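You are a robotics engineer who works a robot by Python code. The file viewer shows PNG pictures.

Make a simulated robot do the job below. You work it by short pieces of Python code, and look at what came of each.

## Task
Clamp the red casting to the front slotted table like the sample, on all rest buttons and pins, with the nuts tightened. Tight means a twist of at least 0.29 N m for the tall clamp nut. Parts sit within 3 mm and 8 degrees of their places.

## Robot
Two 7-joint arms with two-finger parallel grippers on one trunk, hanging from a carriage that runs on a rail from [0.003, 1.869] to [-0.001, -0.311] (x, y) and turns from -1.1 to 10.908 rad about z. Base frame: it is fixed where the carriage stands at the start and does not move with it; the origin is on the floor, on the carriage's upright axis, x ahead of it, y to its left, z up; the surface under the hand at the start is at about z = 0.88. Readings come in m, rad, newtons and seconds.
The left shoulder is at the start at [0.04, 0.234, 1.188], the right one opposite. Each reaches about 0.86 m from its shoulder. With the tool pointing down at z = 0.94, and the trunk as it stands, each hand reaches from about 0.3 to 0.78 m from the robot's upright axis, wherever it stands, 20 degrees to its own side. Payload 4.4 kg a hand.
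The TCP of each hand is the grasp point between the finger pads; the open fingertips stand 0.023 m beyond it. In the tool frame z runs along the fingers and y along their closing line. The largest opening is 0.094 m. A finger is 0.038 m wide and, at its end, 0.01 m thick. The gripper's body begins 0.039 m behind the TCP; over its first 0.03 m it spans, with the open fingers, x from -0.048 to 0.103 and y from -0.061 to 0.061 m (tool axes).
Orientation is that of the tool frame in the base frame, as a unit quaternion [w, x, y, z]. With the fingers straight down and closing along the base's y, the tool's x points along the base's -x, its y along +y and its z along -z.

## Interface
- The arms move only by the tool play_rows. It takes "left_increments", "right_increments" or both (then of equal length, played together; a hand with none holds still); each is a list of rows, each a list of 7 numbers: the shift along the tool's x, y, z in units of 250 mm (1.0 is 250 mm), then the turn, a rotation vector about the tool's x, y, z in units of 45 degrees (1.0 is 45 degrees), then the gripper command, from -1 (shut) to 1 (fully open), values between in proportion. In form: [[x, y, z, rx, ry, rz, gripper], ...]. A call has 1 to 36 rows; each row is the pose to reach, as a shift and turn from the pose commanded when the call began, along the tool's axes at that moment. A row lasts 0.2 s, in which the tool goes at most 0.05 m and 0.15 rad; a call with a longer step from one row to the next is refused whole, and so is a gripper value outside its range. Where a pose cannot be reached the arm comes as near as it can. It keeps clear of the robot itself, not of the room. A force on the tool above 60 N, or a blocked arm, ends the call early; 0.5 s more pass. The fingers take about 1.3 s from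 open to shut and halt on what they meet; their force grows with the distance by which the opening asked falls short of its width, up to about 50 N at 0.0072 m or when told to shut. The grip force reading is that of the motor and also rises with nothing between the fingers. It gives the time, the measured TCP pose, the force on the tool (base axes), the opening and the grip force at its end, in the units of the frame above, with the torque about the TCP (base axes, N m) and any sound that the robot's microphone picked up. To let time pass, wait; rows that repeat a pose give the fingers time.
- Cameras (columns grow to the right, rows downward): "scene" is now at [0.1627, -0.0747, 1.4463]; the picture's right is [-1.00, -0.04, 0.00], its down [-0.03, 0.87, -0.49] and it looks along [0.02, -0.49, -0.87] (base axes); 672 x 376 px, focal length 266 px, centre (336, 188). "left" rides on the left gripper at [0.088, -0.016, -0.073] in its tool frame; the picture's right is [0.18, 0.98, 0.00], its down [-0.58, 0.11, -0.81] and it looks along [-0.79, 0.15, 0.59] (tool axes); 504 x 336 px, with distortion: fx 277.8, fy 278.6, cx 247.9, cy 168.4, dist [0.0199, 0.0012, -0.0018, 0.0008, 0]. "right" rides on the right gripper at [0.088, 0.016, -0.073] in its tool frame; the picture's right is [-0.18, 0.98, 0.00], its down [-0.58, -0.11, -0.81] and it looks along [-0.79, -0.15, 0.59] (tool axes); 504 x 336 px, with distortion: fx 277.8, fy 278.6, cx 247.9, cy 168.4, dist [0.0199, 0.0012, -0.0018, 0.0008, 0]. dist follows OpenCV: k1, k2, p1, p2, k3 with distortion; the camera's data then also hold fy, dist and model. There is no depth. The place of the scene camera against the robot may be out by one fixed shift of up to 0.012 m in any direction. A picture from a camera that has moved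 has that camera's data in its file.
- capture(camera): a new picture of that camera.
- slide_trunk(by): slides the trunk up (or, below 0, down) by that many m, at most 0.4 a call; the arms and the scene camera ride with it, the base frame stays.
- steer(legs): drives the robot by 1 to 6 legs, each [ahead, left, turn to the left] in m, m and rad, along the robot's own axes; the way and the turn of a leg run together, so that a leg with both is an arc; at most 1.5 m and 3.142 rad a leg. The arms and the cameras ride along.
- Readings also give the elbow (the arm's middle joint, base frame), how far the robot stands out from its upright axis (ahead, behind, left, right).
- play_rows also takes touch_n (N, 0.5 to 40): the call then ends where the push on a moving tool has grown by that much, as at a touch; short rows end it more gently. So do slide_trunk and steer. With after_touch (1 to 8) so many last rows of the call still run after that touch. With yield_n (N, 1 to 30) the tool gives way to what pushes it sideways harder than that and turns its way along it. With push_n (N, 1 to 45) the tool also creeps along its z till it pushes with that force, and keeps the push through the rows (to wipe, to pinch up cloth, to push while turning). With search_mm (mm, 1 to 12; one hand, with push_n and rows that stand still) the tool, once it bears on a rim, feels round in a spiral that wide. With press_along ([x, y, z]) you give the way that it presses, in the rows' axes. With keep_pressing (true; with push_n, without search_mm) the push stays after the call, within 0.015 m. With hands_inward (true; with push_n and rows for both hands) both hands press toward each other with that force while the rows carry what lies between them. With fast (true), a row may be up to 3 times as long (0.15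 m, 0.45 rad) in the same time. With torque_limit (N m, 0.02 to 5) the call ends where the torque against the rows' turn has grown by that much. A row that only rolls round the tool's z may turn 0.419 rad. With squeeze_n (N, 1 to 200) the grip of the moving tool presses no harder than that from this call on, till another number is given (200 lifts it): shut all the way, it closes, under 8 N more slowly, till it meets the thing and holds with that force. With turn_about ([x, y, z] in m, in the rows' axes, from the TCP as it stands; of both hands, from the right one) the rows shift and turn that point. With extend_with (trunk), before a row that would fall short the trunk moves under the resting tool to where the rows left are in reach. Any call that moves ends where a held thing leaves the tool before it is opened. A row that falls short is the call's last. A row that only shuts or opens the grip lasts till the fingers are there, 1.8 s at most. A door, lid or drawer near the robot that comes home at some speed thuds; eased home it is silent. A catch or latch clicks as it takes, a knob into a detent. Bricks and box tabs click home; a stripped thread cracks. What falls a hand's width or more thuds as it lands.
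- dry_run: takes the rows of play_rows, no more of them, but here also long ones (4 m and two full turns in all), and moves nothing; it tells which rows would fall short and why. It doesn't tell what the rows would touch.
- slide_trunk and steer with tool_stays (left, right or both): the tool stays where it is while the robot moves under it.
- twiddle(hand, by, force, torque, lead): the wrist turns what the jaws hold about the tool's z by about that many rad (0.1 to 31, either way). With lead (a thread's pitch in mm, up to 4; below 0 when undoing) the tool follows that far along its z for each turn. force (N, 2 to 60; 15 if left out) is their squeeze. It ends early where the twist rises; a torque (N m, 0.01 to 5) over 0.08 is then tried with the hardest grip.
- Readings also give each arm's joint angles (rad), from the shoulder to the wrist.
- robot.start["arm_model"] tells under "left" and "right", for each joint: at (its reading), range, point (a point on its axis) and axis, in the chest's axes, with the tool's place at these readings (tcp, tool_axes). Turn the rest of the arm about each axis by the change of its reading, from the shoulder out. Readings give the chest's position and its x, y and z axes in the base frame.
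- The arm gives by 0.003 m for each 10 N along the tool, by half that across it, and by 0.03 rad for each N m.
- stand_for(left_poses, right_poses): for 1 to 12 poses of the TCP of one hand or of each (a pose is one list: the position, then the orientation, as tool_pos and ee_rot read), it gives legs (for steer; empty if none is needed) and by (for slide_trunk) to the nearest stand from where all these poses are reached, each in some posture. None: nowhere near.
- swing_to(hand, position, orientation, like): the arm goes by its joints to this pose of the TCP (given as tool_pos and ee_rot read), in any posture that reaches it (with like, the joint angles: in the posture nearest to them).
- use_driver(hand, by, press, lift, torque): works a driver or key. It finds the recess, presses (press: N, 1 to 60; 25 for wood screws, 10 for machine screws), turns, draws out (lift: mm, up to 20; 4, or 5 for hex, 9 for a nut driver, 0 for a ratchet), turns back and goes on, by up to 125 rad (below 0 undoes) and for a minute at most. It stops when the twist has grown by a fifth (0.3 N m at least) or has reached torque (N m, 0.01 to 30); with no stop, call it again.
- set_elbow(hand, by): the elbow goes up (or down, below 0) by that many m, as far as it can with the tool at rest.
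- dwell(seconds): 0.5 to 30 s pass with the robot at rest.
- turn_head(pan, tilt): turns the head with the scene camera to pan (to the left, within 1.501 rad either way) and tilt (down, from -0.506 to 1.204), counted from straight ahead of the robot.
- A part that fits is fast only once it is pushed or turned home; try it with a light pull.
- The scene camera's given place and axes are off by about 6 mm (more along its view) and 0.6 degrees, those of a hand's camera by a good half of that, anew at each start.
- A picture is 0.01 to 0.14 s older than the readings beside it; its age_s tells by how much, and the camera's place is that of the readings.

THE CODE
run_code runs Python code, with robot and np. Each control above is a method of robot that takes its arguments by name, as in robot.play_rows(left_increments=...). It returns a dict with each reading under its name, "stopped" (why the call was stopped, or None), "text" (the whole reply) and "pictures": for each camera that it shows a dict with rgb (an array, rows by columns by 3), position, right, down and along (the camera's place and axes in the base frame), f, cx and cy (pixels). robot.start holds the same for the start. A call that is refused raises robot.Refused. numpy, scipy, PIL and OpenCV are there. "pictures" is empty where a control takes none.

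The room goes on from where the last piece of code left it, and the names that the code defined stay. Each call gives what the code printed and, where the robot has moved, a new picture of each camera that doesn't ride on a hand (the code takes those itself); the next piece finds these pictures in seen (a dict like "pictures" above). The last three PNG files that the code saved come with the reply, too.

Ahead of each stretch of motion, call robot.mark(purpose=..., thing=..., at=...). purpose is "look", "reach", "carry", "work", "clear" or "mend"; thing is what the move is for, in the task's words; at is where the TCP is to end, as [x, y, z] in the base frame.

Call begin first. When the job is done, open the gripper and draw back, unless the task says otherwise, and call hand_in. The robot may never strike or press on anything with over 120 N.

Request:
begin()

```text
The code runs in /workdir/runs/start0.
time: 0.0
left_tool_pos: [0.5135, -0.0602, 1.2127]
left_ee_rot: [0.0, 0.0, 1.0, 0.0]
left_contact_force: [-0.3, 0.6, -0.7]
left_wrist_torque: [0.0, -0.01, 0.02]
left_finger_gap: 0.0941
left_grip_force: 0.1
left_joint angles: [1.667, 0.033, -1.145, 1.339, 1.567, -2.011, 1.326]
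left_elbow: [0.4102, 0.2177, 1.2359]
right_tool_pos: [0.338, -0.517, 1.162]
right_ee_rot: [0.0, 0.0, 1.0, 0.0]
right_contact_force: [-0.4, -0.1, 0.1]
right_wrist_torque: [0.0, -0.01, 0.0]
right_finger_gap: 0.0938
right_grip_force: 0.0
right_joint angles: [-0.391, 1.513, 0.85, 1.998, 1.719, -2.011, 0.424]
right_elbow: [0.0617, -0.6082, 1.1809]
trunk travel left (down, up): [-0.325, 0.445]
robot x, y, heading: [-0.0024, 0.0015, 0.002]
stands out: [0.562, 0.094, 0.303, 0.676]
chest position: [-0.0001, 0.0012, 1.1875]
chest axes: [[1.0, 0.0, 0.0], [0.0, 1.0, 0.0], [0.0, 0.0, 1.0]]
head pan, tilt: [-1.534, 1.058]
at 0 s; pictures: scene
```

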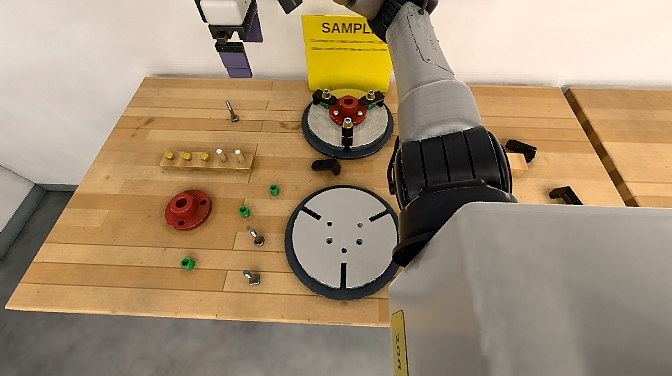

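```python
import numpy as np, cv2, json
from PIL import Image
print(robot.start.keys())
for k,v in robot.start.items():
    if k not in ('pictures','text'): print(k, v)
p=robot.start['pictures']['scene']
print({k:v for k,v in p.items() if k!='rgb'})
im=p['rgb']
Image.fromarray(im).resize((672*3,376*3),Image.LANCZOS).save('s0.png')
print([m for m in dir(robot) if not m.startswith('_')])
```

```text
dict_keys(['stopped', 'text', 'time', 'left_tool_pos', 'left_ee_rot', 'left_contact_force', 'left_wrist_torque', 'left_finger_gap', 'left_grip_force', 'left_joint angles', 'left_elbow', 'right_tool_pos', 'right_ee_rot', 'right_contact_force', 'right_wrist_torque', 'right_finger_gap', 'right_grip_force', 'right_joint angles', 'right_elbow', 'trunk travel left (down, up)', 'robot x, y, heading', 'stands out', 'chest position', 'chest axes', 'head pan, tilt', 'pictures', 'arm_model'])
stopped None
time 0.0
left_tool_pos [0.5135, -0.0602, 1.2127]
left_ee_rot [0.0, 0.0, 1.0, 0.0]
left_contact_force [-0.3, 0.6, -0.7]
left_wrist_torque [0.0, -0.01, 0.02]
left_finger_gap 0.0941
left_grip_force 0.1
left_joint angles [1.667, 0.033, -1.145, 1.339, 1.567, -2.011, 1.326]
left_elbow [0.4102, 0.2177, 1.2359]
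right_tool_pos [0.338, -0.517, 1.162]
right_ee_rot [0.0, 0.0, 1.0, 0.0]
right_contact_force [-0.4, -0.1, 0.1]
right_wrist_torque [0.0, -0.01, 0.0]
right_finger_gap 0.0938
right_grip_force 0.0
right_joint angles [-0.391, 1.513, 0.85, 1.998, 1.719, -2.011, 0.424]
right_elbow [0.0617, -0.6082, 1.1809]
trunk travel left (down, up) [-0.325, 0.445]
robot x, y, heading [-0.0024, 0.0015, 0.002]
stands out [0.562, 0.094, 0.303, 0.676]
chest position [-0.0001, 0.0012, 1.1875]
chest axes [[1.0, 0.0, 0.0], [0.0, 1.0, 0.0], [0.0, 0.0, 1.0]]
head pan, tilt [-1.534, 1.058]
arm_model {'left': {'at': [1.66609, 0.03246, -1.14476, 1.33779, 1.56783, -2.0101, 1.32575], 'range': [[-1.15192, 2.96706], [-0.40143, 2.56563], [-2.56563, 2.56563], [0.03491, 2.51327], [-2.86234, 2.86234], [-2.00713, 2.00713], [-3.00197, 3.00197]], 'point': [[0.04, 0.1614, 0.0], [0.04, 0.2344, 0.0], [0.1518, 0.238, 0.0107], [0.4123, 0.218, 0.0486], [0.4656, 0.1341, 0.0927], [0.5143, -0.0602, 0.1868], [0.5142, -0.0602, 0.1318]], 'axis': [[0.0, -1.0, 0.0], [-0.0951, 0.0, 0.9955], [-0.9949, -0.0324, -0.0951], [0.1, -0.413, -0.9052], [-0.22, 0.8781, -0.4249], [-0.9701, -0.2429, 0.0004], [0.0005, -0.0003, 1.0]], 'slides': [False, False, False, False, False, False, False], 'tcp': [0.5142, -0.0602, 0.0248], 'tool_axes': [[-1.0, -0.0003, 0.0005], [-0.0003, 1.0, 0.0003], [-0.0005, 0.0003, -1.0]]}, 'right': {'at': [-0.39078, 1.51303, 0.85032, 1.9977, 1.71897, -2.0101, 0.42481], 'range': [[-1.15192, 2.96706], [-0.40143, 2.56563], [-2.56563, 2.56563], [0.03491, 2.51327], [-2.86234, 2.86234], [-2.00713, 2.00713], [-3.00197, 3.00197]], 'point': [[0.04, -0.1614, 0.0], [0.04, -0.2343, 0.0], [0.0375, -0.3465, -0.006], [0.0598, -0.6096, -0.0062], [0.1566, -0.5996, 0.0423], [0.3391, -0.5169, 0.1363], [0.3391, -0.5169, 0.0813]], 'axis':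 [[0.0, -1.0, 0.0], [-0.9246, 0.0, 0.3809], [-0.022, -0.9983, -0.0535], [-0.444, -0.0381, 0.8952], [0.8245, 0.3739, 0.4248], [0.4126, -0.9109, 0.0009], [0.0, -0.001, -1.0]], 'slides': [False, False, False, False, False, False, False], 'tcp': [0.3391, -0.517, -0.0257], 'tool_axes': [[-1.0, -0.0004, 0.0], [-0.0004, 1.0, -0.001], [0.0, -0.001, -1.0]]}}
{'position': array([ 0.1627, -0.0747,  1.4463]), 'right': array([-0.9993, -0.0367,  0.    ]), 'down': array([-0.0319,  0.8704, -0.4912]), 'along': array([ 0.018 , -0.4909, -0.871 ]), 'f': 266.3, 'cx': 336.0, 'cy': 188.0, 'age_s': 0.026}
['Refused', 'start']
at 0 s; pictures: none, as the robot has not moved
```

View /workdir/runs/start0/s0.png

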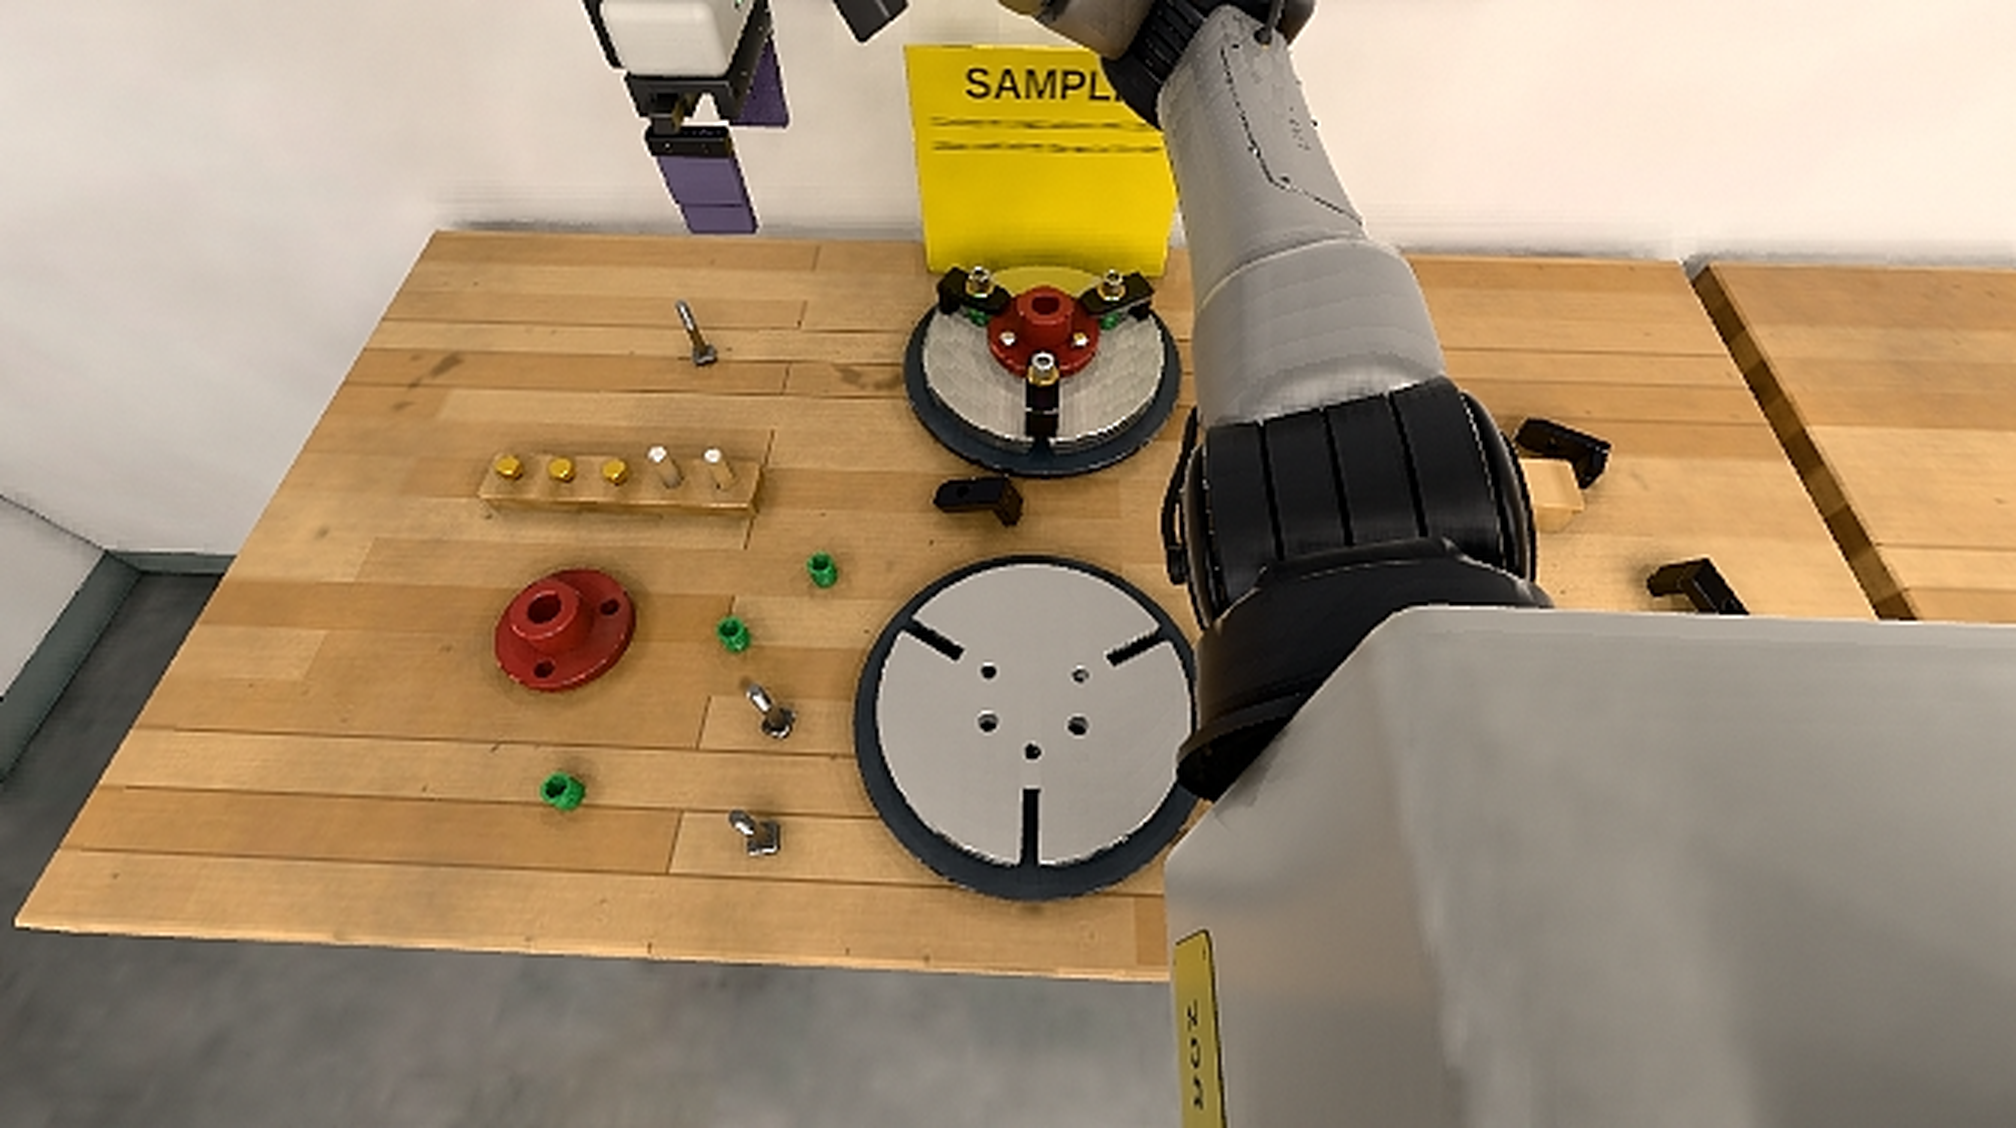

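```python
def cap(c):
    r=robot.capture(camera=c)
    return r['pictures'][c]
def save(p,name,s=3,box=None):
    im=Image.fromarray(p['rgb'] if isinstance(p,dict) else p)
    if box: im=im.crop(box)
    im.resize((int(im.width*s),int(im.height*s)),Image.LANCZOS).save(name)
pl=cap('left'); pr=cap('right')
print({k:v for k,v in pl.items() if k!='rgb'})
print({k:v for k,v in pr.items() if k!='rgb'})
save(pl,'l0.png',3); save(pr,'r0.png',3)
S0=robot.start['pictures']['scene']; L0=pl; R0=pr
```

```text
{'position': array([ 0.4249, -0.0763,  1.2842]), 'right': array([-0.1836,  0.983 ,  0.0016]), 'down': array([0.5832, 0.1076, 0.8052]), 'along': array([ 0.7913,  0.1488, -0.5931]), 'f': 277.8, 'cx': 247.9, 'cy': 168.4, 'fy': 278.6, 'dist': array([ 0.0199,  0.0012, -0.0018,  0.0008,  0.    ]), 'model': 'radial', 'age_s': 0.041}
{'position': array([ 0.2524, -0.5007,  1.2349]), 'right': array([ 1.836e-01,  9.830e-01, -8.000e-04]), 'down': array([ 0.5806, -0.1077,  0.8071]), 'along': array([ 0.7933, -0.1487, -0.5905]), 'f': 277.8, 'cx': 247.9, 'cy': 168.4, 'fy': 278.6, 'dist': array([ 0.0199,  0.0012, -0.0018,  0.0008,  0.    ]), 'model': 'radial', 'age_s': 0.046}
at 0 s; pictures: l0.png, r0.png
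```

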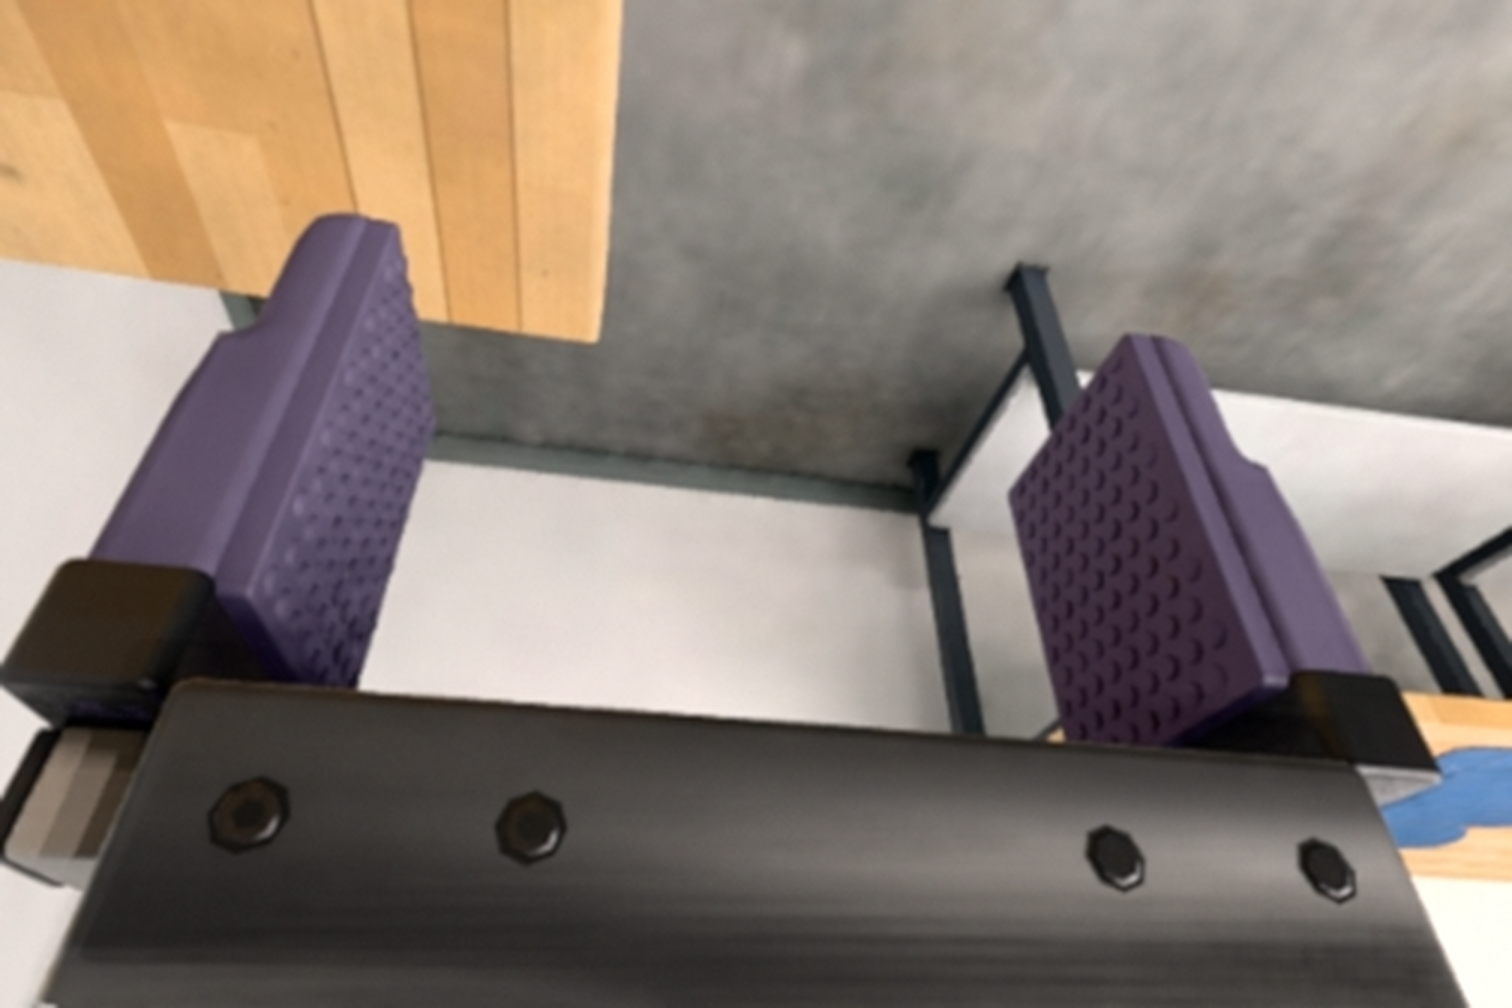

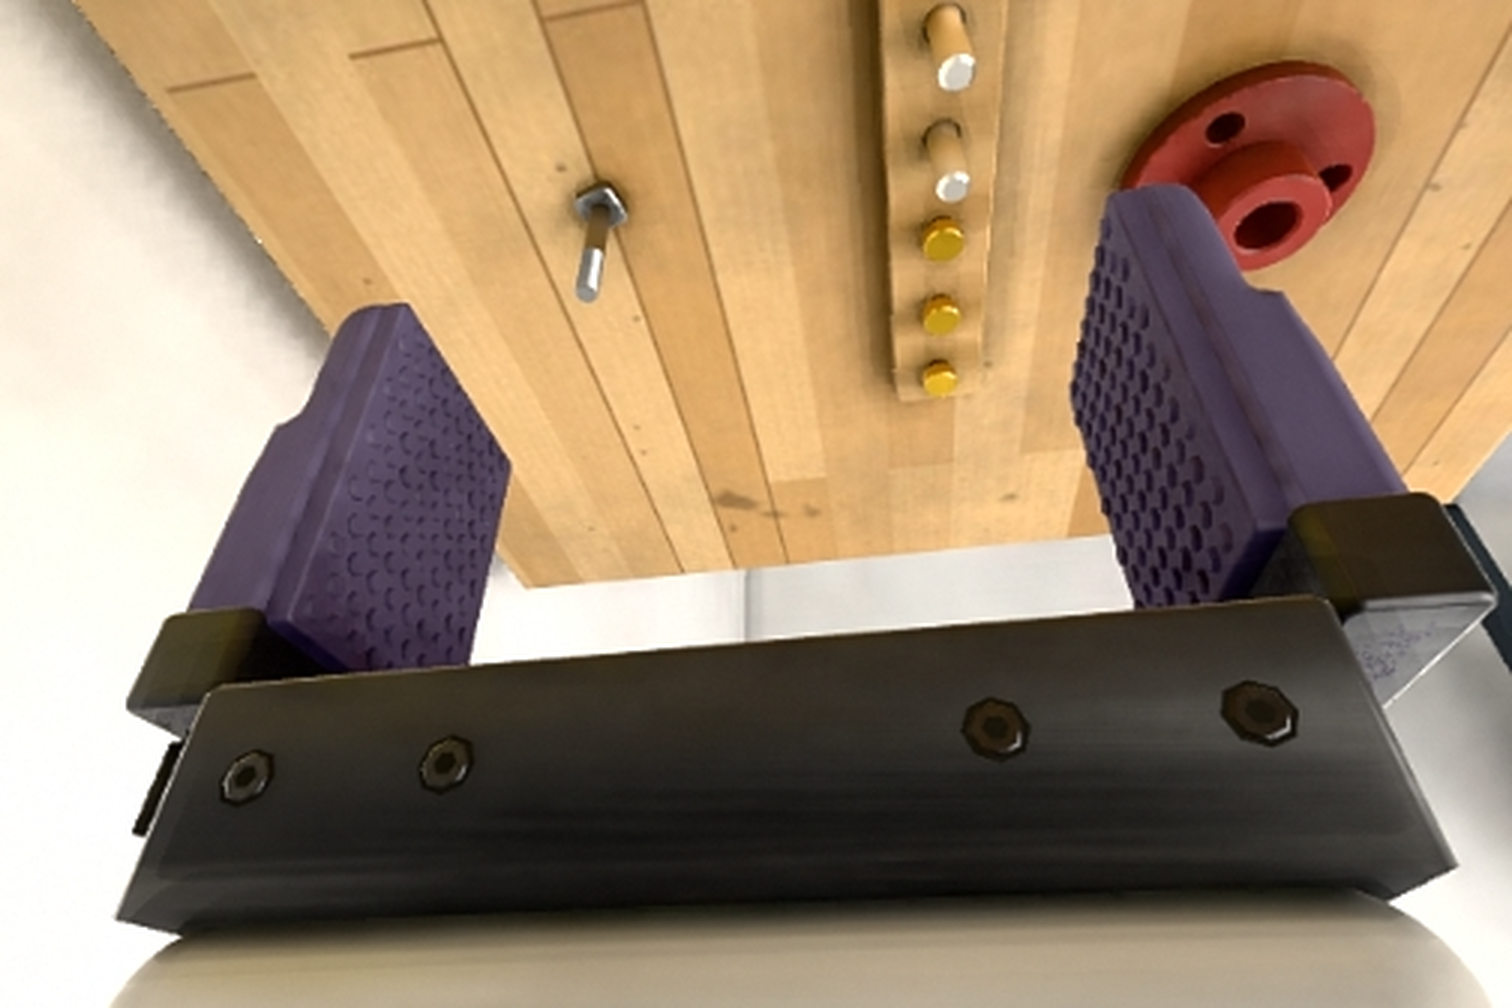

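```python
from scipy.spatial.transform import Rotation as Rot
def camR(p):
    R=np.stack([p['right'],p['down'],p['along']],1)
    U,_,Vt=np.linalg.svd(R); return U@Vt
def Kd(p):
    return np.array([[p['f'],0,p['cx']],[0,p.get('fy',p['f']),p['cy']],[0,0,1.]]), np.array(p.get('dist',np.zeros(5)),float)
def ray(p,u,v):
    K,d=Kd(p)
    x=cv2.undistortPoints(np.array([[[u,v]]],float),K,d)[0,0]
    r=camR(p)@np.array([x[0],x[1],1.]); return r/np.linalg.norm(r)
def onz(p,u,v,z):
    r=ray(p,u,v); o=np.array(p['position']); return o+r*(z-o[2])/r[2]
def proj(p,X):
    X=np.atleast_2d(np.array(X,float)); K,d=Kd(p)
    Xc=(X-np.array(p['position']))@camR(p)
    return cv2.projectPoints(Xc,np.zeros(3),np.zeros(3),K,d)[0][:,0]
def tri(obs):
    A=np.zeros((3,3)); b=np.zeros(3)
    for p,u,v in obs:
        r=ray(p,u,v); M=np.eye(3)-np.outer(r,r); A+=M; b+=M@np.array(p['position'])
    X=np.linalg.solve(A,b)
    return X,[np.round(proj(p,X)[0]-[u,v],1) for p,u,v in obs]
np.set_printoptions(precision=4,suppress=True,linewidth=160)
for n,(u,v),z in [('corner near',(15,925),.88),('corner far',(437,232),.88),('edge',(1165,982),.88),('far r',(1683,262),.88),('table c',(1033,712),.91),('sample c',(1043,350),.91),('casting',(565,630),.89),('spring',(562,795),.89),('sp2',(735,637),.89),('sp3',(822,572),.89),('tb1',(763,838),.88),('tb2',(778,722),.88),('tb3',(705,355),.88),('btn1',(509,466),.91),('pin2',(712,456),.93),('clamp1',(980,500),.9),('clamp2',(1565,450),.9),('clamp3',(1700,585),.9),('block',(1550,485),.9)]:
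    print(n,onz(S0,u/3,v/3,z))
print(tri([(S0,509/3,466/3),(R0,939/3,377/3)]))
print(tri([(S0,615/3,469/3),(R0,942/3,240/3)]))
print(tri([(S0,712/3,456/3),(R0,957/3,72/3)]))
print(tri([(S0,437/3,232/3),(R0,527/3,588/3)]))
print(tri([(S0,15/3,925/3),(L0,599/3,342/3)]))
print(tri([(S0,545/3,606/3),(R0,1268/3,226/3)]))
print(tri([(S0,681/3,304/3),(R0,587/3,291/3)]))
```

```text
corner near [ 0.8081 -0.1016  0.88  ]
corner far [ 0.7958 -0.7765  0.88  ]
edge [ 0.0648 -0.0961  0.88  ]
far r [-0.5101 -0.7778  0.88  ]
table c [ 0.152  -0.2591  0.91  ]
sample c [ 0.1502 -0.601   0.91  ]
casting [ 0.5102 -0.318   0.89  ]
spring [ 0.4739 -0.1948  0.89  ]
sp2 [ 0.3793 -0.3169  0.89  ]
sp3 [ 0.3217 -0.3755  0.89  ]
tb1 [ 0.3335 -0.1734  0.88  ]
tb2 [ 0.3378 -0.255   0.88  ]
tb3 [ 0.4719 -0.6122  0.88  ]
btn1 [ 0.5901 -0.4549  0.91  ]
pin2 [ 0.4146 -0.4565  0.93  ]
clamp1 [ 0.1992 -0.4421  0.9   ]
clamp2 [-0.2971 -0.5117  0.9   ]
clamp3 [-0.3617 -0.3836  0.9   ]
block [-0.2736 -0.4745  0.9   ]
(array([ 0.5919, -0.4561,  0.9092]), [array([-0.4, -0.2]), array([ 0.1, -0.6])])
(array([ 0.5023, -0.4553,  0.9103]), [array([-0.3, -0.2]), array([ 0. , -0.6])])
(array([ 0.4138, -0.4541,  0.9338]), [array([-0.4, -0.1]), array([ 0., -1.])])
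(array([ 0.8025, -0.7839,  0.8799]), [array([-1.2, -1.6]), array([ 0.7, -2. ])])
(array([ 0.8047, -0.1003,  0.8829]), [array([-0.3,  0.7]), array([-0.6, -0. ])])
(array([ 0.5098, -0.3213,  0.9255]), [array([-0.5, -0.2]), array([ 0.2, -0.9])])
(array([ 0.4729, -0.6114,  0.9448]), [array([-0.5, -0.4]), array([-0. , -1.2])])
at 0 s; pictures: none, as the robot has not moved
```

```python
def q2R(q): return Rot.from_quat([q[1],q[2],q[3],q[0]]).as_matrix()
def R2q(R):
    x,y,z,w=Rot.from_matrix(R).as_quat(); return [float(w),float(x),float(y),float(z)]
RD=np.diag([-1.,1,-1])
def Rz(a): return Rot.from_euler('z',a).as_matrix()
def Ry(a): return Rot.from_euler('y',a).as_matrix()
def Rx(a): return Rot.from_euler('x',a).as_matrix()
def down(yaw_deg,tilt_deg=0):
    # yaw: direction in which the hand camera looks (tool -x); tilt>0: fingers lean forward (away from camera side)
    return Rz(np.radians(yaw_deg))@Ry(-np.radians(tilt_deg))@RD
def pose(p,R): return [float(x) for x in p]+R2q(R)
L=[pose([0.592,-0.456,0.93],down(0)),pose([0.414,-0.456,0.95],down(0)),pose([0.152,-0.22,0.95],down(-90)),pose([0.12,-0.28,0.95],down(-90)),pose([0.51,-0.32,0.93],down(-60))]
r=robot.stand_for(left_poses=L); print(r['text'])
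r=robot.stand_for(left_poses=L+[pose([0.152,-0.14,0.96],down(-90))]); print(r['text'])
r=robot.stand_for(left_poses=L+[pose([0.472,-0.612,0.95],down(-60))]); print(r['text'])
r=robot.stand_for(right_poses=L); print(r['text'])
r=robot.stand_for(left_poses=L,right_poses=[pose([-0.36,-0.38,0.93],down(-90)),pose([0.152,-0.19,0.96],down(-90))]); print(r['text'])
```

```text
legs: [[-0.0004, -0.2266, 0.0], [0.0, 0.0, -1.047]]
by: 0.2
legs: [[-0.0005, -0.3082, 0.0], [0.0, 0.0, -1.047]]
by: 0.2
legs: [[-0.0005, -0.3082, 0.0], [0.0, 0.0, -1.047]]
by: 0.2
legs: [[-0.0002, -0.15, 0.0], [0.0, 0.0, 0.262]]
by: 0.2
legs: [[-0.0004, -0.2266, 0.0], [0.0, 0.0, -1.047]]
by: 0.2
at 0 s; pictures: scene
```

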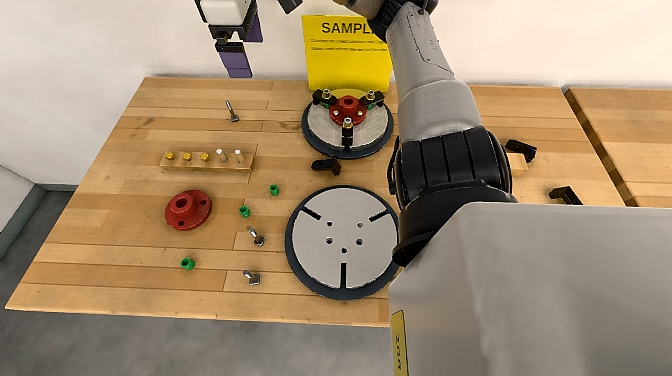

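```python
from scipy.optimize import least_squares
AM=robot.start['arm_model']
def fk(hand,q,links=False):
    m=AM[hand]; R=np.eye(3); t=np.zeros(3); pts=[]
    for i in range(7):
        a=np.array(m['axis'][i]); a=a/np.linalg.norm(a); c=np.array(m['point'][i])
        pts.append(R@c+t)
        Ri=Rot.from_rotvec(a*(q[i]-m['at'][i])).as_matrix()
        t=R@(c-Ri@c)+t; R=R@Ri
    p=R@np.array(m['tcp'])+t; T=R@np.array(m['tool_axes']).T
    return (p,T,pts) if links else (p,T)
def ik(hand,p,R,stand,q0=None,w=0.002):
    y0,h,cz=stand
    pc=Rz(h).T@(np.array(p)-[0,y0,cz]); Rc=Rz(h).T@R
    m=AM[hand]; lo,hi=np.array(m['range']).T
    if q0 is None: q0=np.array(m['at'])
    q0=np.clip(q0,lo+1e-3,hi-1e-3)
    def f(q):
        pp,T=fk(hand,q)
        return np.r_[pp-pc,0.2*Rot.from_matrix(T@Rc.T).as_rotvec(),w*(q-q0)*[1,1,1,1,1,1,.2]]
    s=least_squares(f,q0,bounds=(lo,hi))
    e=f(s.x); pts=fk(hand,s.x,True)[2]
    return s.x,np.linalg.norm(e[:3]),np.linalg.norm(e[3:6])/.2,Rz(h)@pts[3]+[0,y0,cz]
for y0 in (0.04,-0.02):
  for cz in (1.19,1.27):
    print('stand',y0,cz)
    for n,p,R in [('btn',[.592,-.456,.93],down(0)),('btn',[.592,-.456,.93],down(-60)),('tb3',[.472,-.612,.95],down(-70)),('hole',[.152,-.22,.94],down(-90)),('hole',[.152,-.22,.94],down(-150)),('hole',[.152,-.22,.94],down(0)),('slot',[.152,-.13,.95],down(-90))]:
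        q,e,er,el=ik('left',p,R,(y0,-1.09,cz)); print(n,np.round(q,2),round(e,4),round(er,3),np.round(el,2))
```

```text
stand 0.04 1.19
btn [ 1.35  0.38 -1.3   0.65  1.3  -1.52  1.34] 0.0 0.0 [ 0.49 -0.15  1.12]
btn [ 1.35  0.38 -1.3   0.65  1.3  -1.52  0.29] 0.0 0.0 [ 0.49 -0.15  1.12]
tb3 [ 1.44 -0.07 -1.35  0.18  1.31 -1.33  0.12] 0.0411 0.16 [ 0.35 -0.24  1.15]
hole [ 1.18  0.34 -1.51  2.28  1.24 -1.75  1.42] 0.0 0.0 [ 0.47 -0.14  1.05]
hole [ 1.19  0.34 -1.52  2.28  1.24 -1.75  0.37] 0.0 0.0 [ 0.47 -0.14  1.06]
hole [ 1.17  0.34 -1.51  2.28  1.24 -1.76  2.99] 0.0 0.0 [ 0.47 -0.14  1.05]
slot [ 1.17  0.35 -1.57  2.51  1.27 -1.8   1.65] 0.0087 0.034 [ 0.47 -0.14  1.05]
stand 0.04 1.27
btn [ 1.27  0.26 -1.33  0.38  1.31 -1.36  1.2 ] 0.0001 0.0 [ 0.45 -0.17  1.17]
btn [ 1.27  0.26 -1.33  0.38  1.31 -1.36  0.16] 0.0001 0.0 [ 0.45 -0.17  1.17]
tb3 [ 1.34 -0.07 -1.36  0.18  1.29 -1.19  0.12] 0.05 0.186 [ 0.34 -0.23  1.19]
hole [ 1.08  0.36 -1.65  2.18  1.05 -1.63  1.35] 0.0 0.0 [ 0.46 -0.12  1.1 ]
hole [ 1.09  0.36 -1.66  2.18  1.05 -1.63  0.3 ] 0.0 0.0 [ 0.46 -0.12  1.1 ]
hole [ 1.07  0.36 -1.64  2.18  1.04 -1.64  2.91] 0.0 0.0 [ 0.46 -0.12  1.09]
slot [ 1.06  0.42 -1.76  2.45  0.97 -1.69  1.56] 0.0 0.0 [ 0.48 -0.1   1.09]
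stand -0.02 1.19
btn [ 1.27  0.62 -1.26  1.07  1.29 -1.57  1.51] 0.0 0.0 [ 0.54 -0.13  1.1 ]
btn [ 1.27  0.62 -1.26  1.07  1.29 -1.56  0.46] 0.0 0.0 [ 0.54 -0.13  1.1 ]
tb3 [ 1.44 -0.04 -1.36  0.18  1.33 -1.46  0.09] 0.0063 0.025 [ 0.36 -0.3   1.15]
hole [ 1.16  0.37 -1.56  2.46  1.22 -1.77  1.57] 0.0 0.0 [ 0.47 -0.19  1.05]
hole [ 1.17  0.37 -1.57  2.46  1.22 -1.77  0.53] 0.0 0.0 [ 0.47 -0.19  1.05]
hole [ 0.9   0.35 -1.34  2.46  1.12 -2.01  3.  ] 0.0029 0.02 [ 0.45 -0.16  0.97]
slot [ 1.14  0.29 -1.63  2.51  1.34 -1.83  1.75] 0.0416 0.166 [ 0.45 -0.21  1.04]
stand -0.02 1.27
btn [ 1.17  0.56 -1.29  0.95  1.26 -1.43  1.45] 0.0 0.0 [ 0.52 -0.14  1.15]
btn [ 1.17  0.56 -1.29  0.95  1.26 -1.42  0.4 ] 0.0 0.0 [ 0.52 -0.14  1.15]
tb3 [ 1.33 -0.04 -1.37  0.18  1.32 -1.32  0.09] 0.0146 0.057 [ 0.35 -0.29  1.19]
hole [ 1.06  0.4  -1.73  2.36  0.99 -1.66  1.48] 0.0 0.0 [ 0.47 -0.17  1.09]
hole [ 1.06  0.4  -1.73  2.36  0.99 -1.65  0.44] 0.0 0.0 [ 0.47 -0.17  1.09]
hole [ 0.97  0.41 -1.65  2.36  0.96 -1.73  3.  ] 0.0 0.0 [ 0.47 -0.15  1.07]
slot [ 1.05  0.39 -1.88  2.51  0.95 -1.7   1.69] 0.0186 0.063 [ 0.47 -0.17  1.08]
at 0 s; pictures: none, as the robot has not moved
```

```python
def show(r,hands=('left','right')):
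    ks=['stopped','time']+[h+'_'+k for h in hands for k in ('tool_pos','ee_rot','contact_force','wrist_torque','finger_gap','grip_force','joint angles')]+['robot x, y, heading','chest position']
    for k in ks:
        if k in r: print(k,r[k])
    extra=[k for k in r if k not in robot.start]
    for k in extra: print('+',k,r[k])
robot.mark(purpose='look',thing='front slotted table and loose parts',at=[0.18,-0.455,1.21])
th=-1.092; d=Rz(-th/2)@np.array([0.0,0.03,0])*(th/(2*np.sin(th/2)))
r=robot.steer(legs=[[float(d[0]),float(d[1]),th]])
print(r['text'])
r=robot.turn_head(pan=-0.42,tilt=1.15)
print(r['text'])
last=r
S1=cap('scene'); L1=cap('left'); R1=cap('right')
save(S1,'s1.png'); save(L1,'l1.png'); save(R1,'r1.png')
```

```text
time: 3.2
left_tool_pos: [0.1862, -0.453, 1.2131]
left_ee_rot: [0.0, 0.516, 0.856, 0.001]
left_contact_force: [0.0, -0.5, -0.1]
left_wrist_torque: [-0.01, 0.02, 0.02]
left_finger_gap: 0.0941
left_grip_force: 0.0
left_joint angles: [1.667, 0.033, -1.145, 1.337, 1.567, -2.011, 1.326]
left_elbow: [0.3843, -0.2351, 1.2379]
right_tool_pos: [-0.2995, -0.5106, 1.1626]
right_ee_rot: [0.0, 0.516, 0.856, 0.0]
right_contact_force: [0.3, -0.5, 0.0]
right_wrist_torque: [-0.02, 0.0, 0.01]
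right_finger_gap: 0.0938
right_grip_force: 0.0
right_joint angles: [-0.391, 1.513, 0.85, 1.998, 1.719, -2.011, 0.424]
right_elbow: [-0.5116, -0.3056, 1.1806]
trunk travel left (down, up): [-0.325, 0.445]
robot x, y, heading: [-0.001, 0.0294, -1.086]
stands out: [0.562, 0.094, 0.304, 0.676]
chest position: [-0.0007, 0.0309, 1.1872]
chest axes: [[0.4664, -0.8846, 0.0002], [0.8846, 0.4664, 0.0003], [-0.0004, 0.0001, 1.0]]
head pan, tilt: [-1.534, 1.058]
time: 5.0
left_tool_pos: [0.1857, -0.453, 1.2108]
left_ee_rot: [0.0, 0.516, 0.856, 0.0]
left_contact_force: [-0.6, 0.4, -1.1]
left_wrist_torque: [0.01, 0.0, -0.02]
left_finger_gap: 0.0941
left_grip_force: 0.2
left_joint angles: [1.667, 0.033, -1.145, 1.339, 1.567, -2.011, 1.326]
left_elbow: [0.3843, -0.2351, 1.2379]
right_tool_pos: [-0.2996, -0.5109, 1.162]
right_ee_rot: [0.0, 0.516, 0.856, -0.001]
right_contact_force: [0.0, 0.4, 0.3]
right_wrist_torque: [-0.02, 0.01, 0.0]
right_finger_gap: 0.0938
right_grip_force: 0.1
right_joint angles: [-0.391, 1.513, 0.85, 1.998, 1.719, -2.011, 0.424]
right_elbow: [-0.513, -0.3082, 1.1828]
trunk travel left (down, up): [-0.325, 0.445]
robot x, y, heading: [-0.001, 0.0294, -1.086]
stands out: [0.562, 0.094, 0.303, 0.676]
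chest position: [-0.0011, 0.031, 1.1872]
chest axes: [[0.4661, -0.8847, 0.0], [0.8847, 0.4661, 0.0], [0.0, 0.0, 1.0]]
head pan, tilt: [-0.421, 1.15]
at 5 s; pictures: scene, l1.png, r1.png
```

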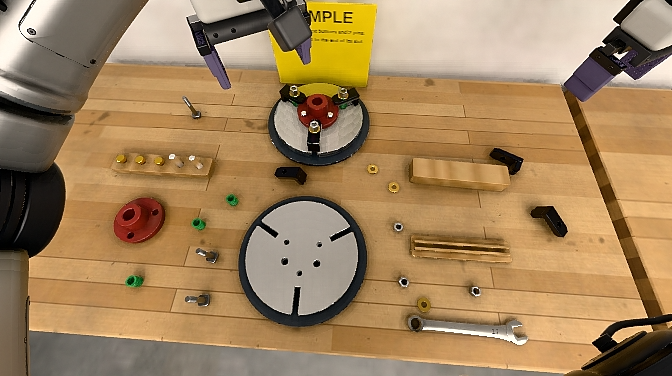

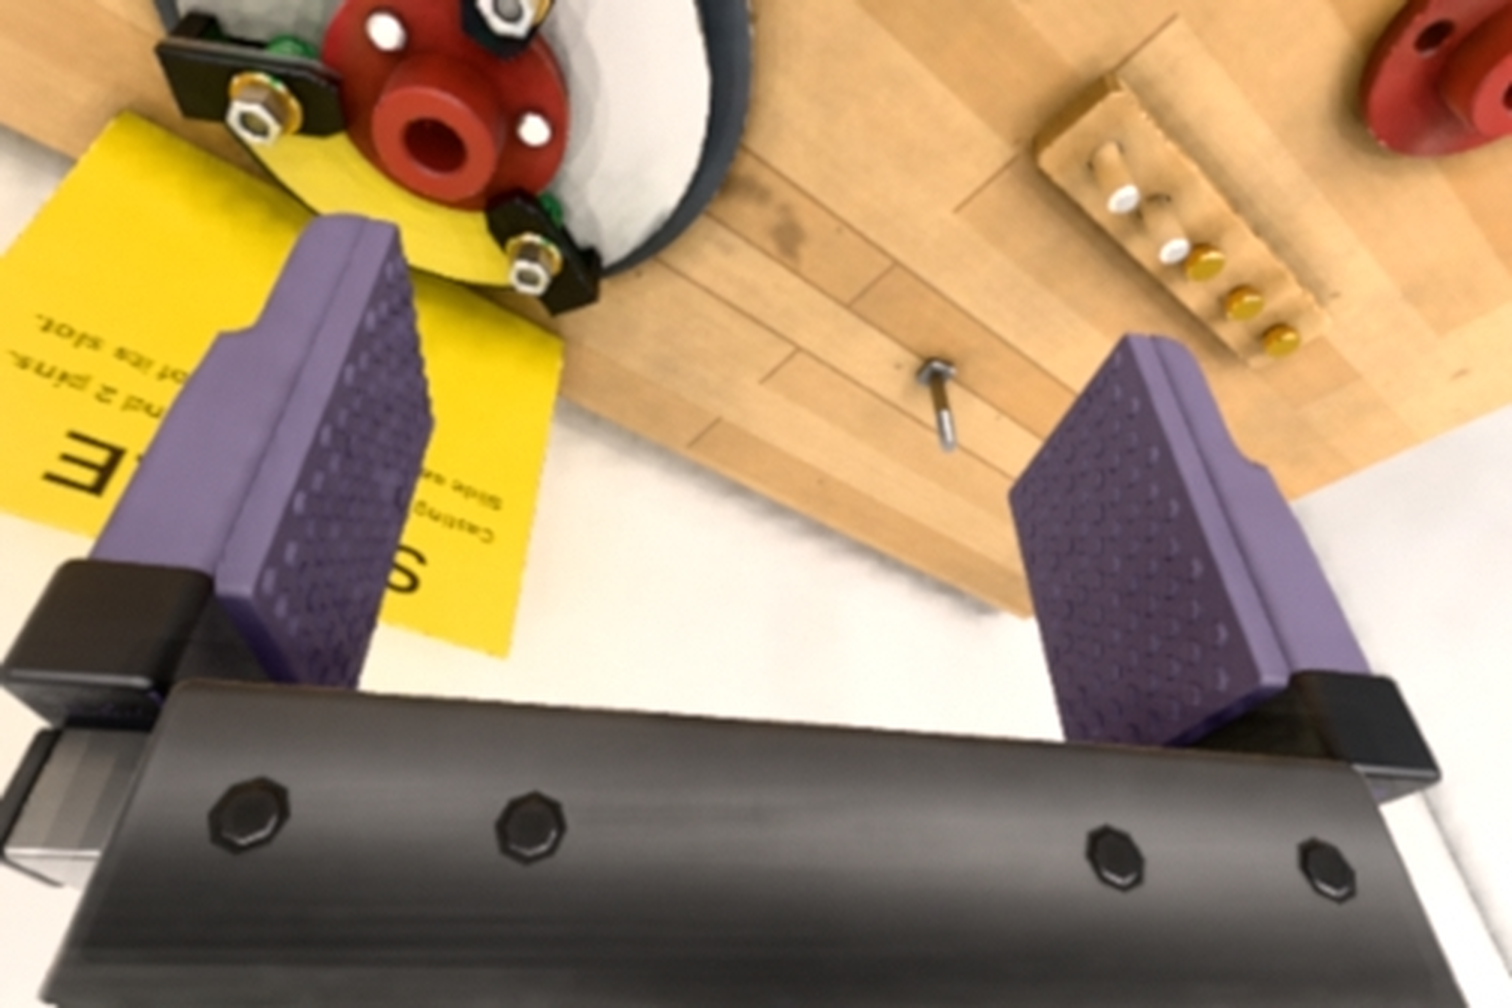

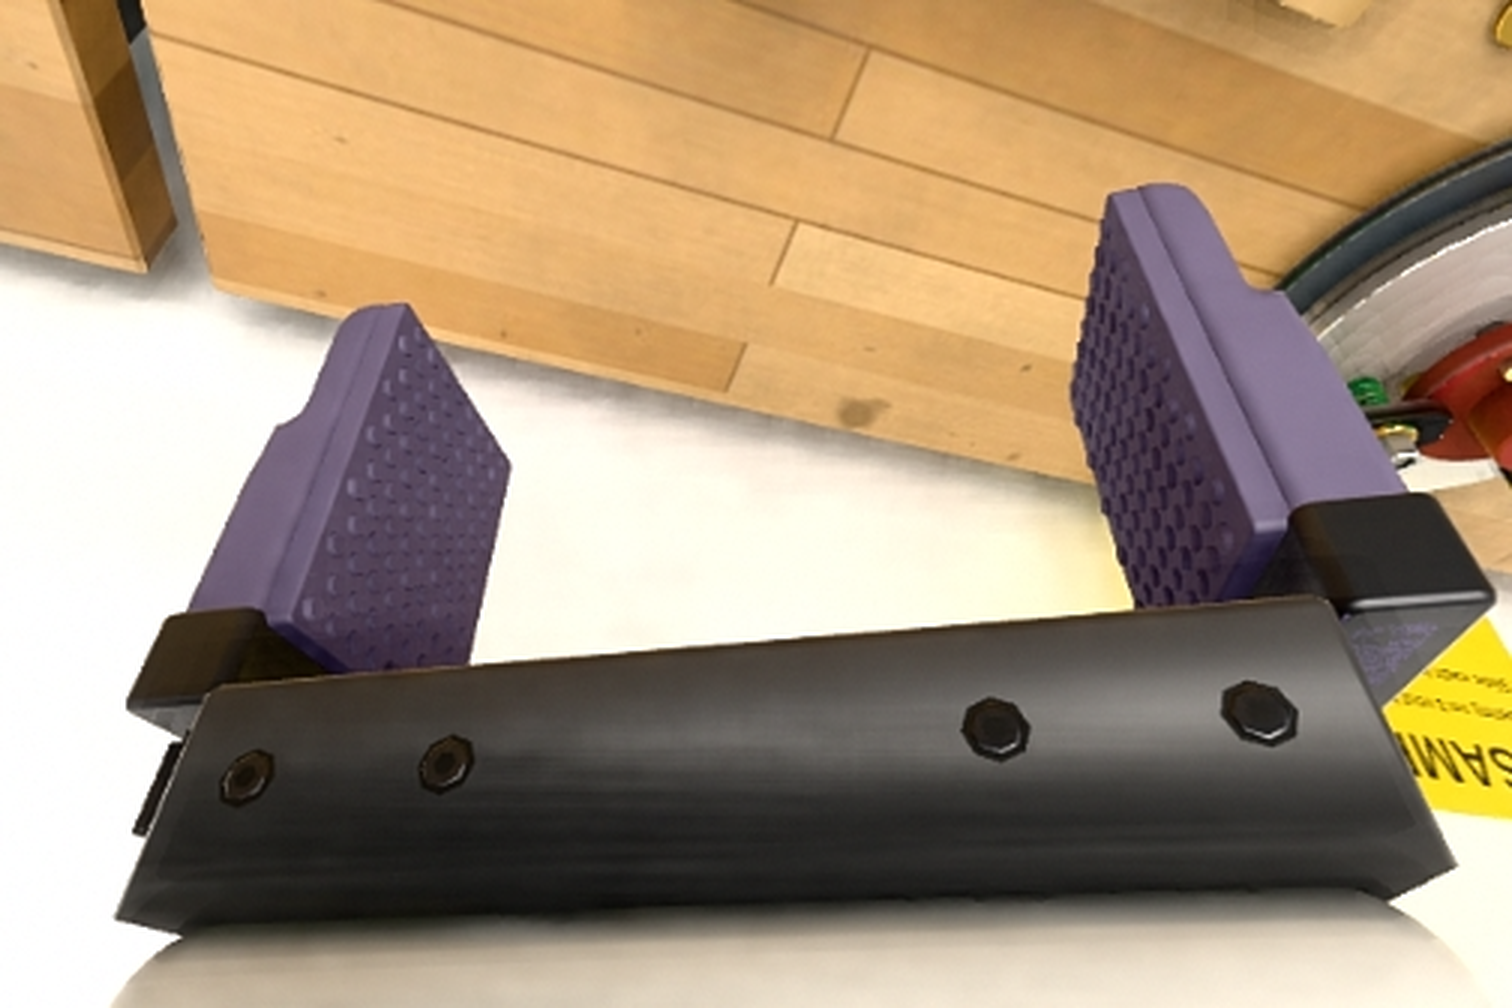

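View /workdir/runs/start0/s1.png

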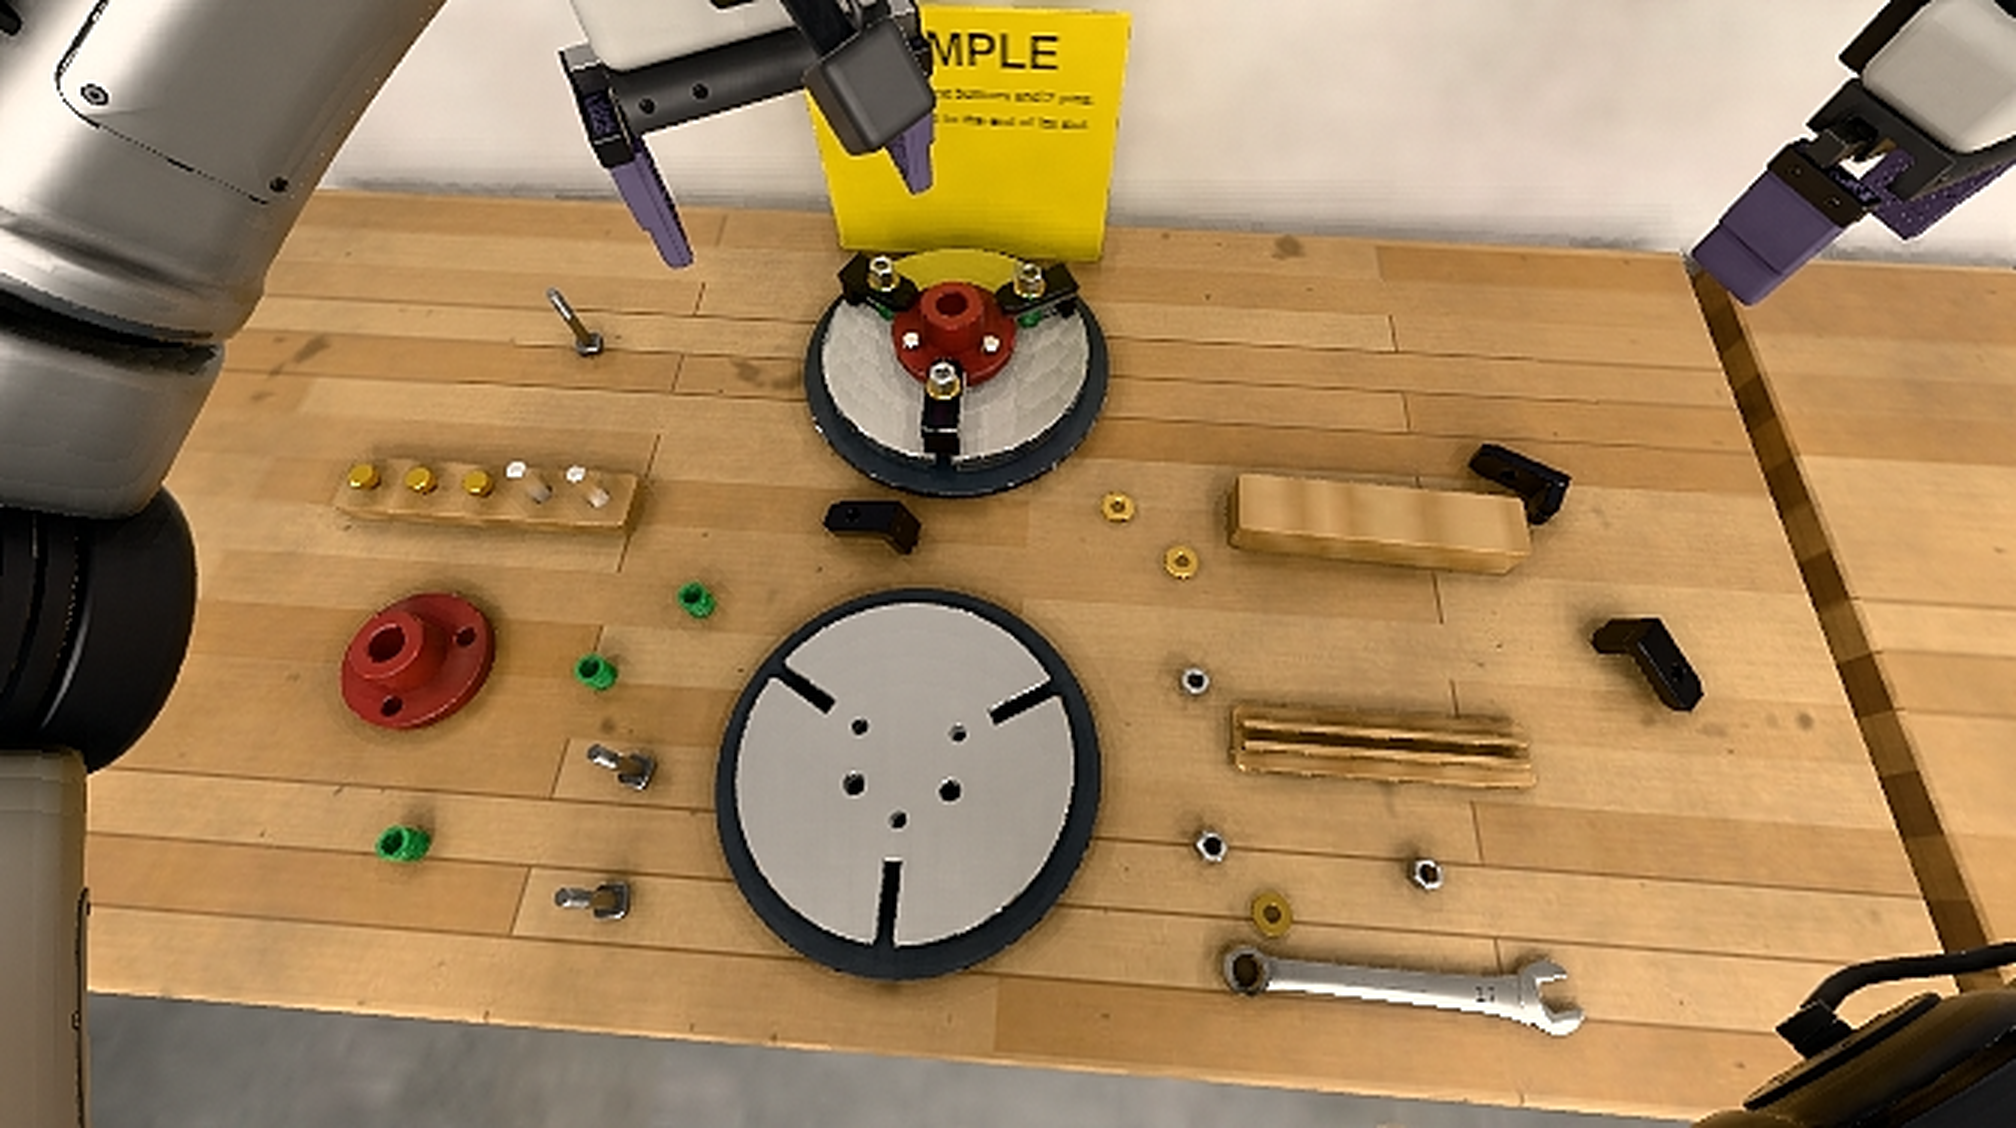

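```python
def zoom(p,box,name,s=None,grid=10,marks=None):
    x0,y0,x1,y1=box
    if s is None: s=int(max(1,min(1500/(x1-x0),1100/(y1-y0))))
    im=cv2.resize(p['rgb'][y0:y1,x0:x1],None,fx=s,fy=s,interpolation=cv2.INTER_CUBIC).copy()
    if grid:
        for u in range((x0//grid+1)*grid,x1,grid):
            X=int((u-x0+.5)*s); cv2.line(im,(X,0),(X,8),(0,0,255),1); cv2.putText(im,str(u),(X-12,20),0,.4,(0,0,255),1)
        for v in range((y0//grid+1)*grid,y1,grid):
            Y=int((v-y0+.5)*s); cv2.line(im,(0,Y),(8,Y),(0,0,255),1); cv2.putText(im,str(v),(10,Y+4),0,.4,(0,0,255),1)
    if marks is not None:
        for u,v in marks:
            cv2.circle(im,(int((u-x0+.5)*s),int((v-y0+.5)*s)),1,(255,0,255),-1)
    Image.fromarray(im).save(name); return s
print(zoom(S1,(260,70,380,190),'a.png'))
print(zoom(L1,(40,0,260,120),'b.png'))
print(zoom(R0,(170,0,470,140),'c.png'))
```

```text
9
6
5
at 5 s; pictures: a.png, b.png, c.png
```

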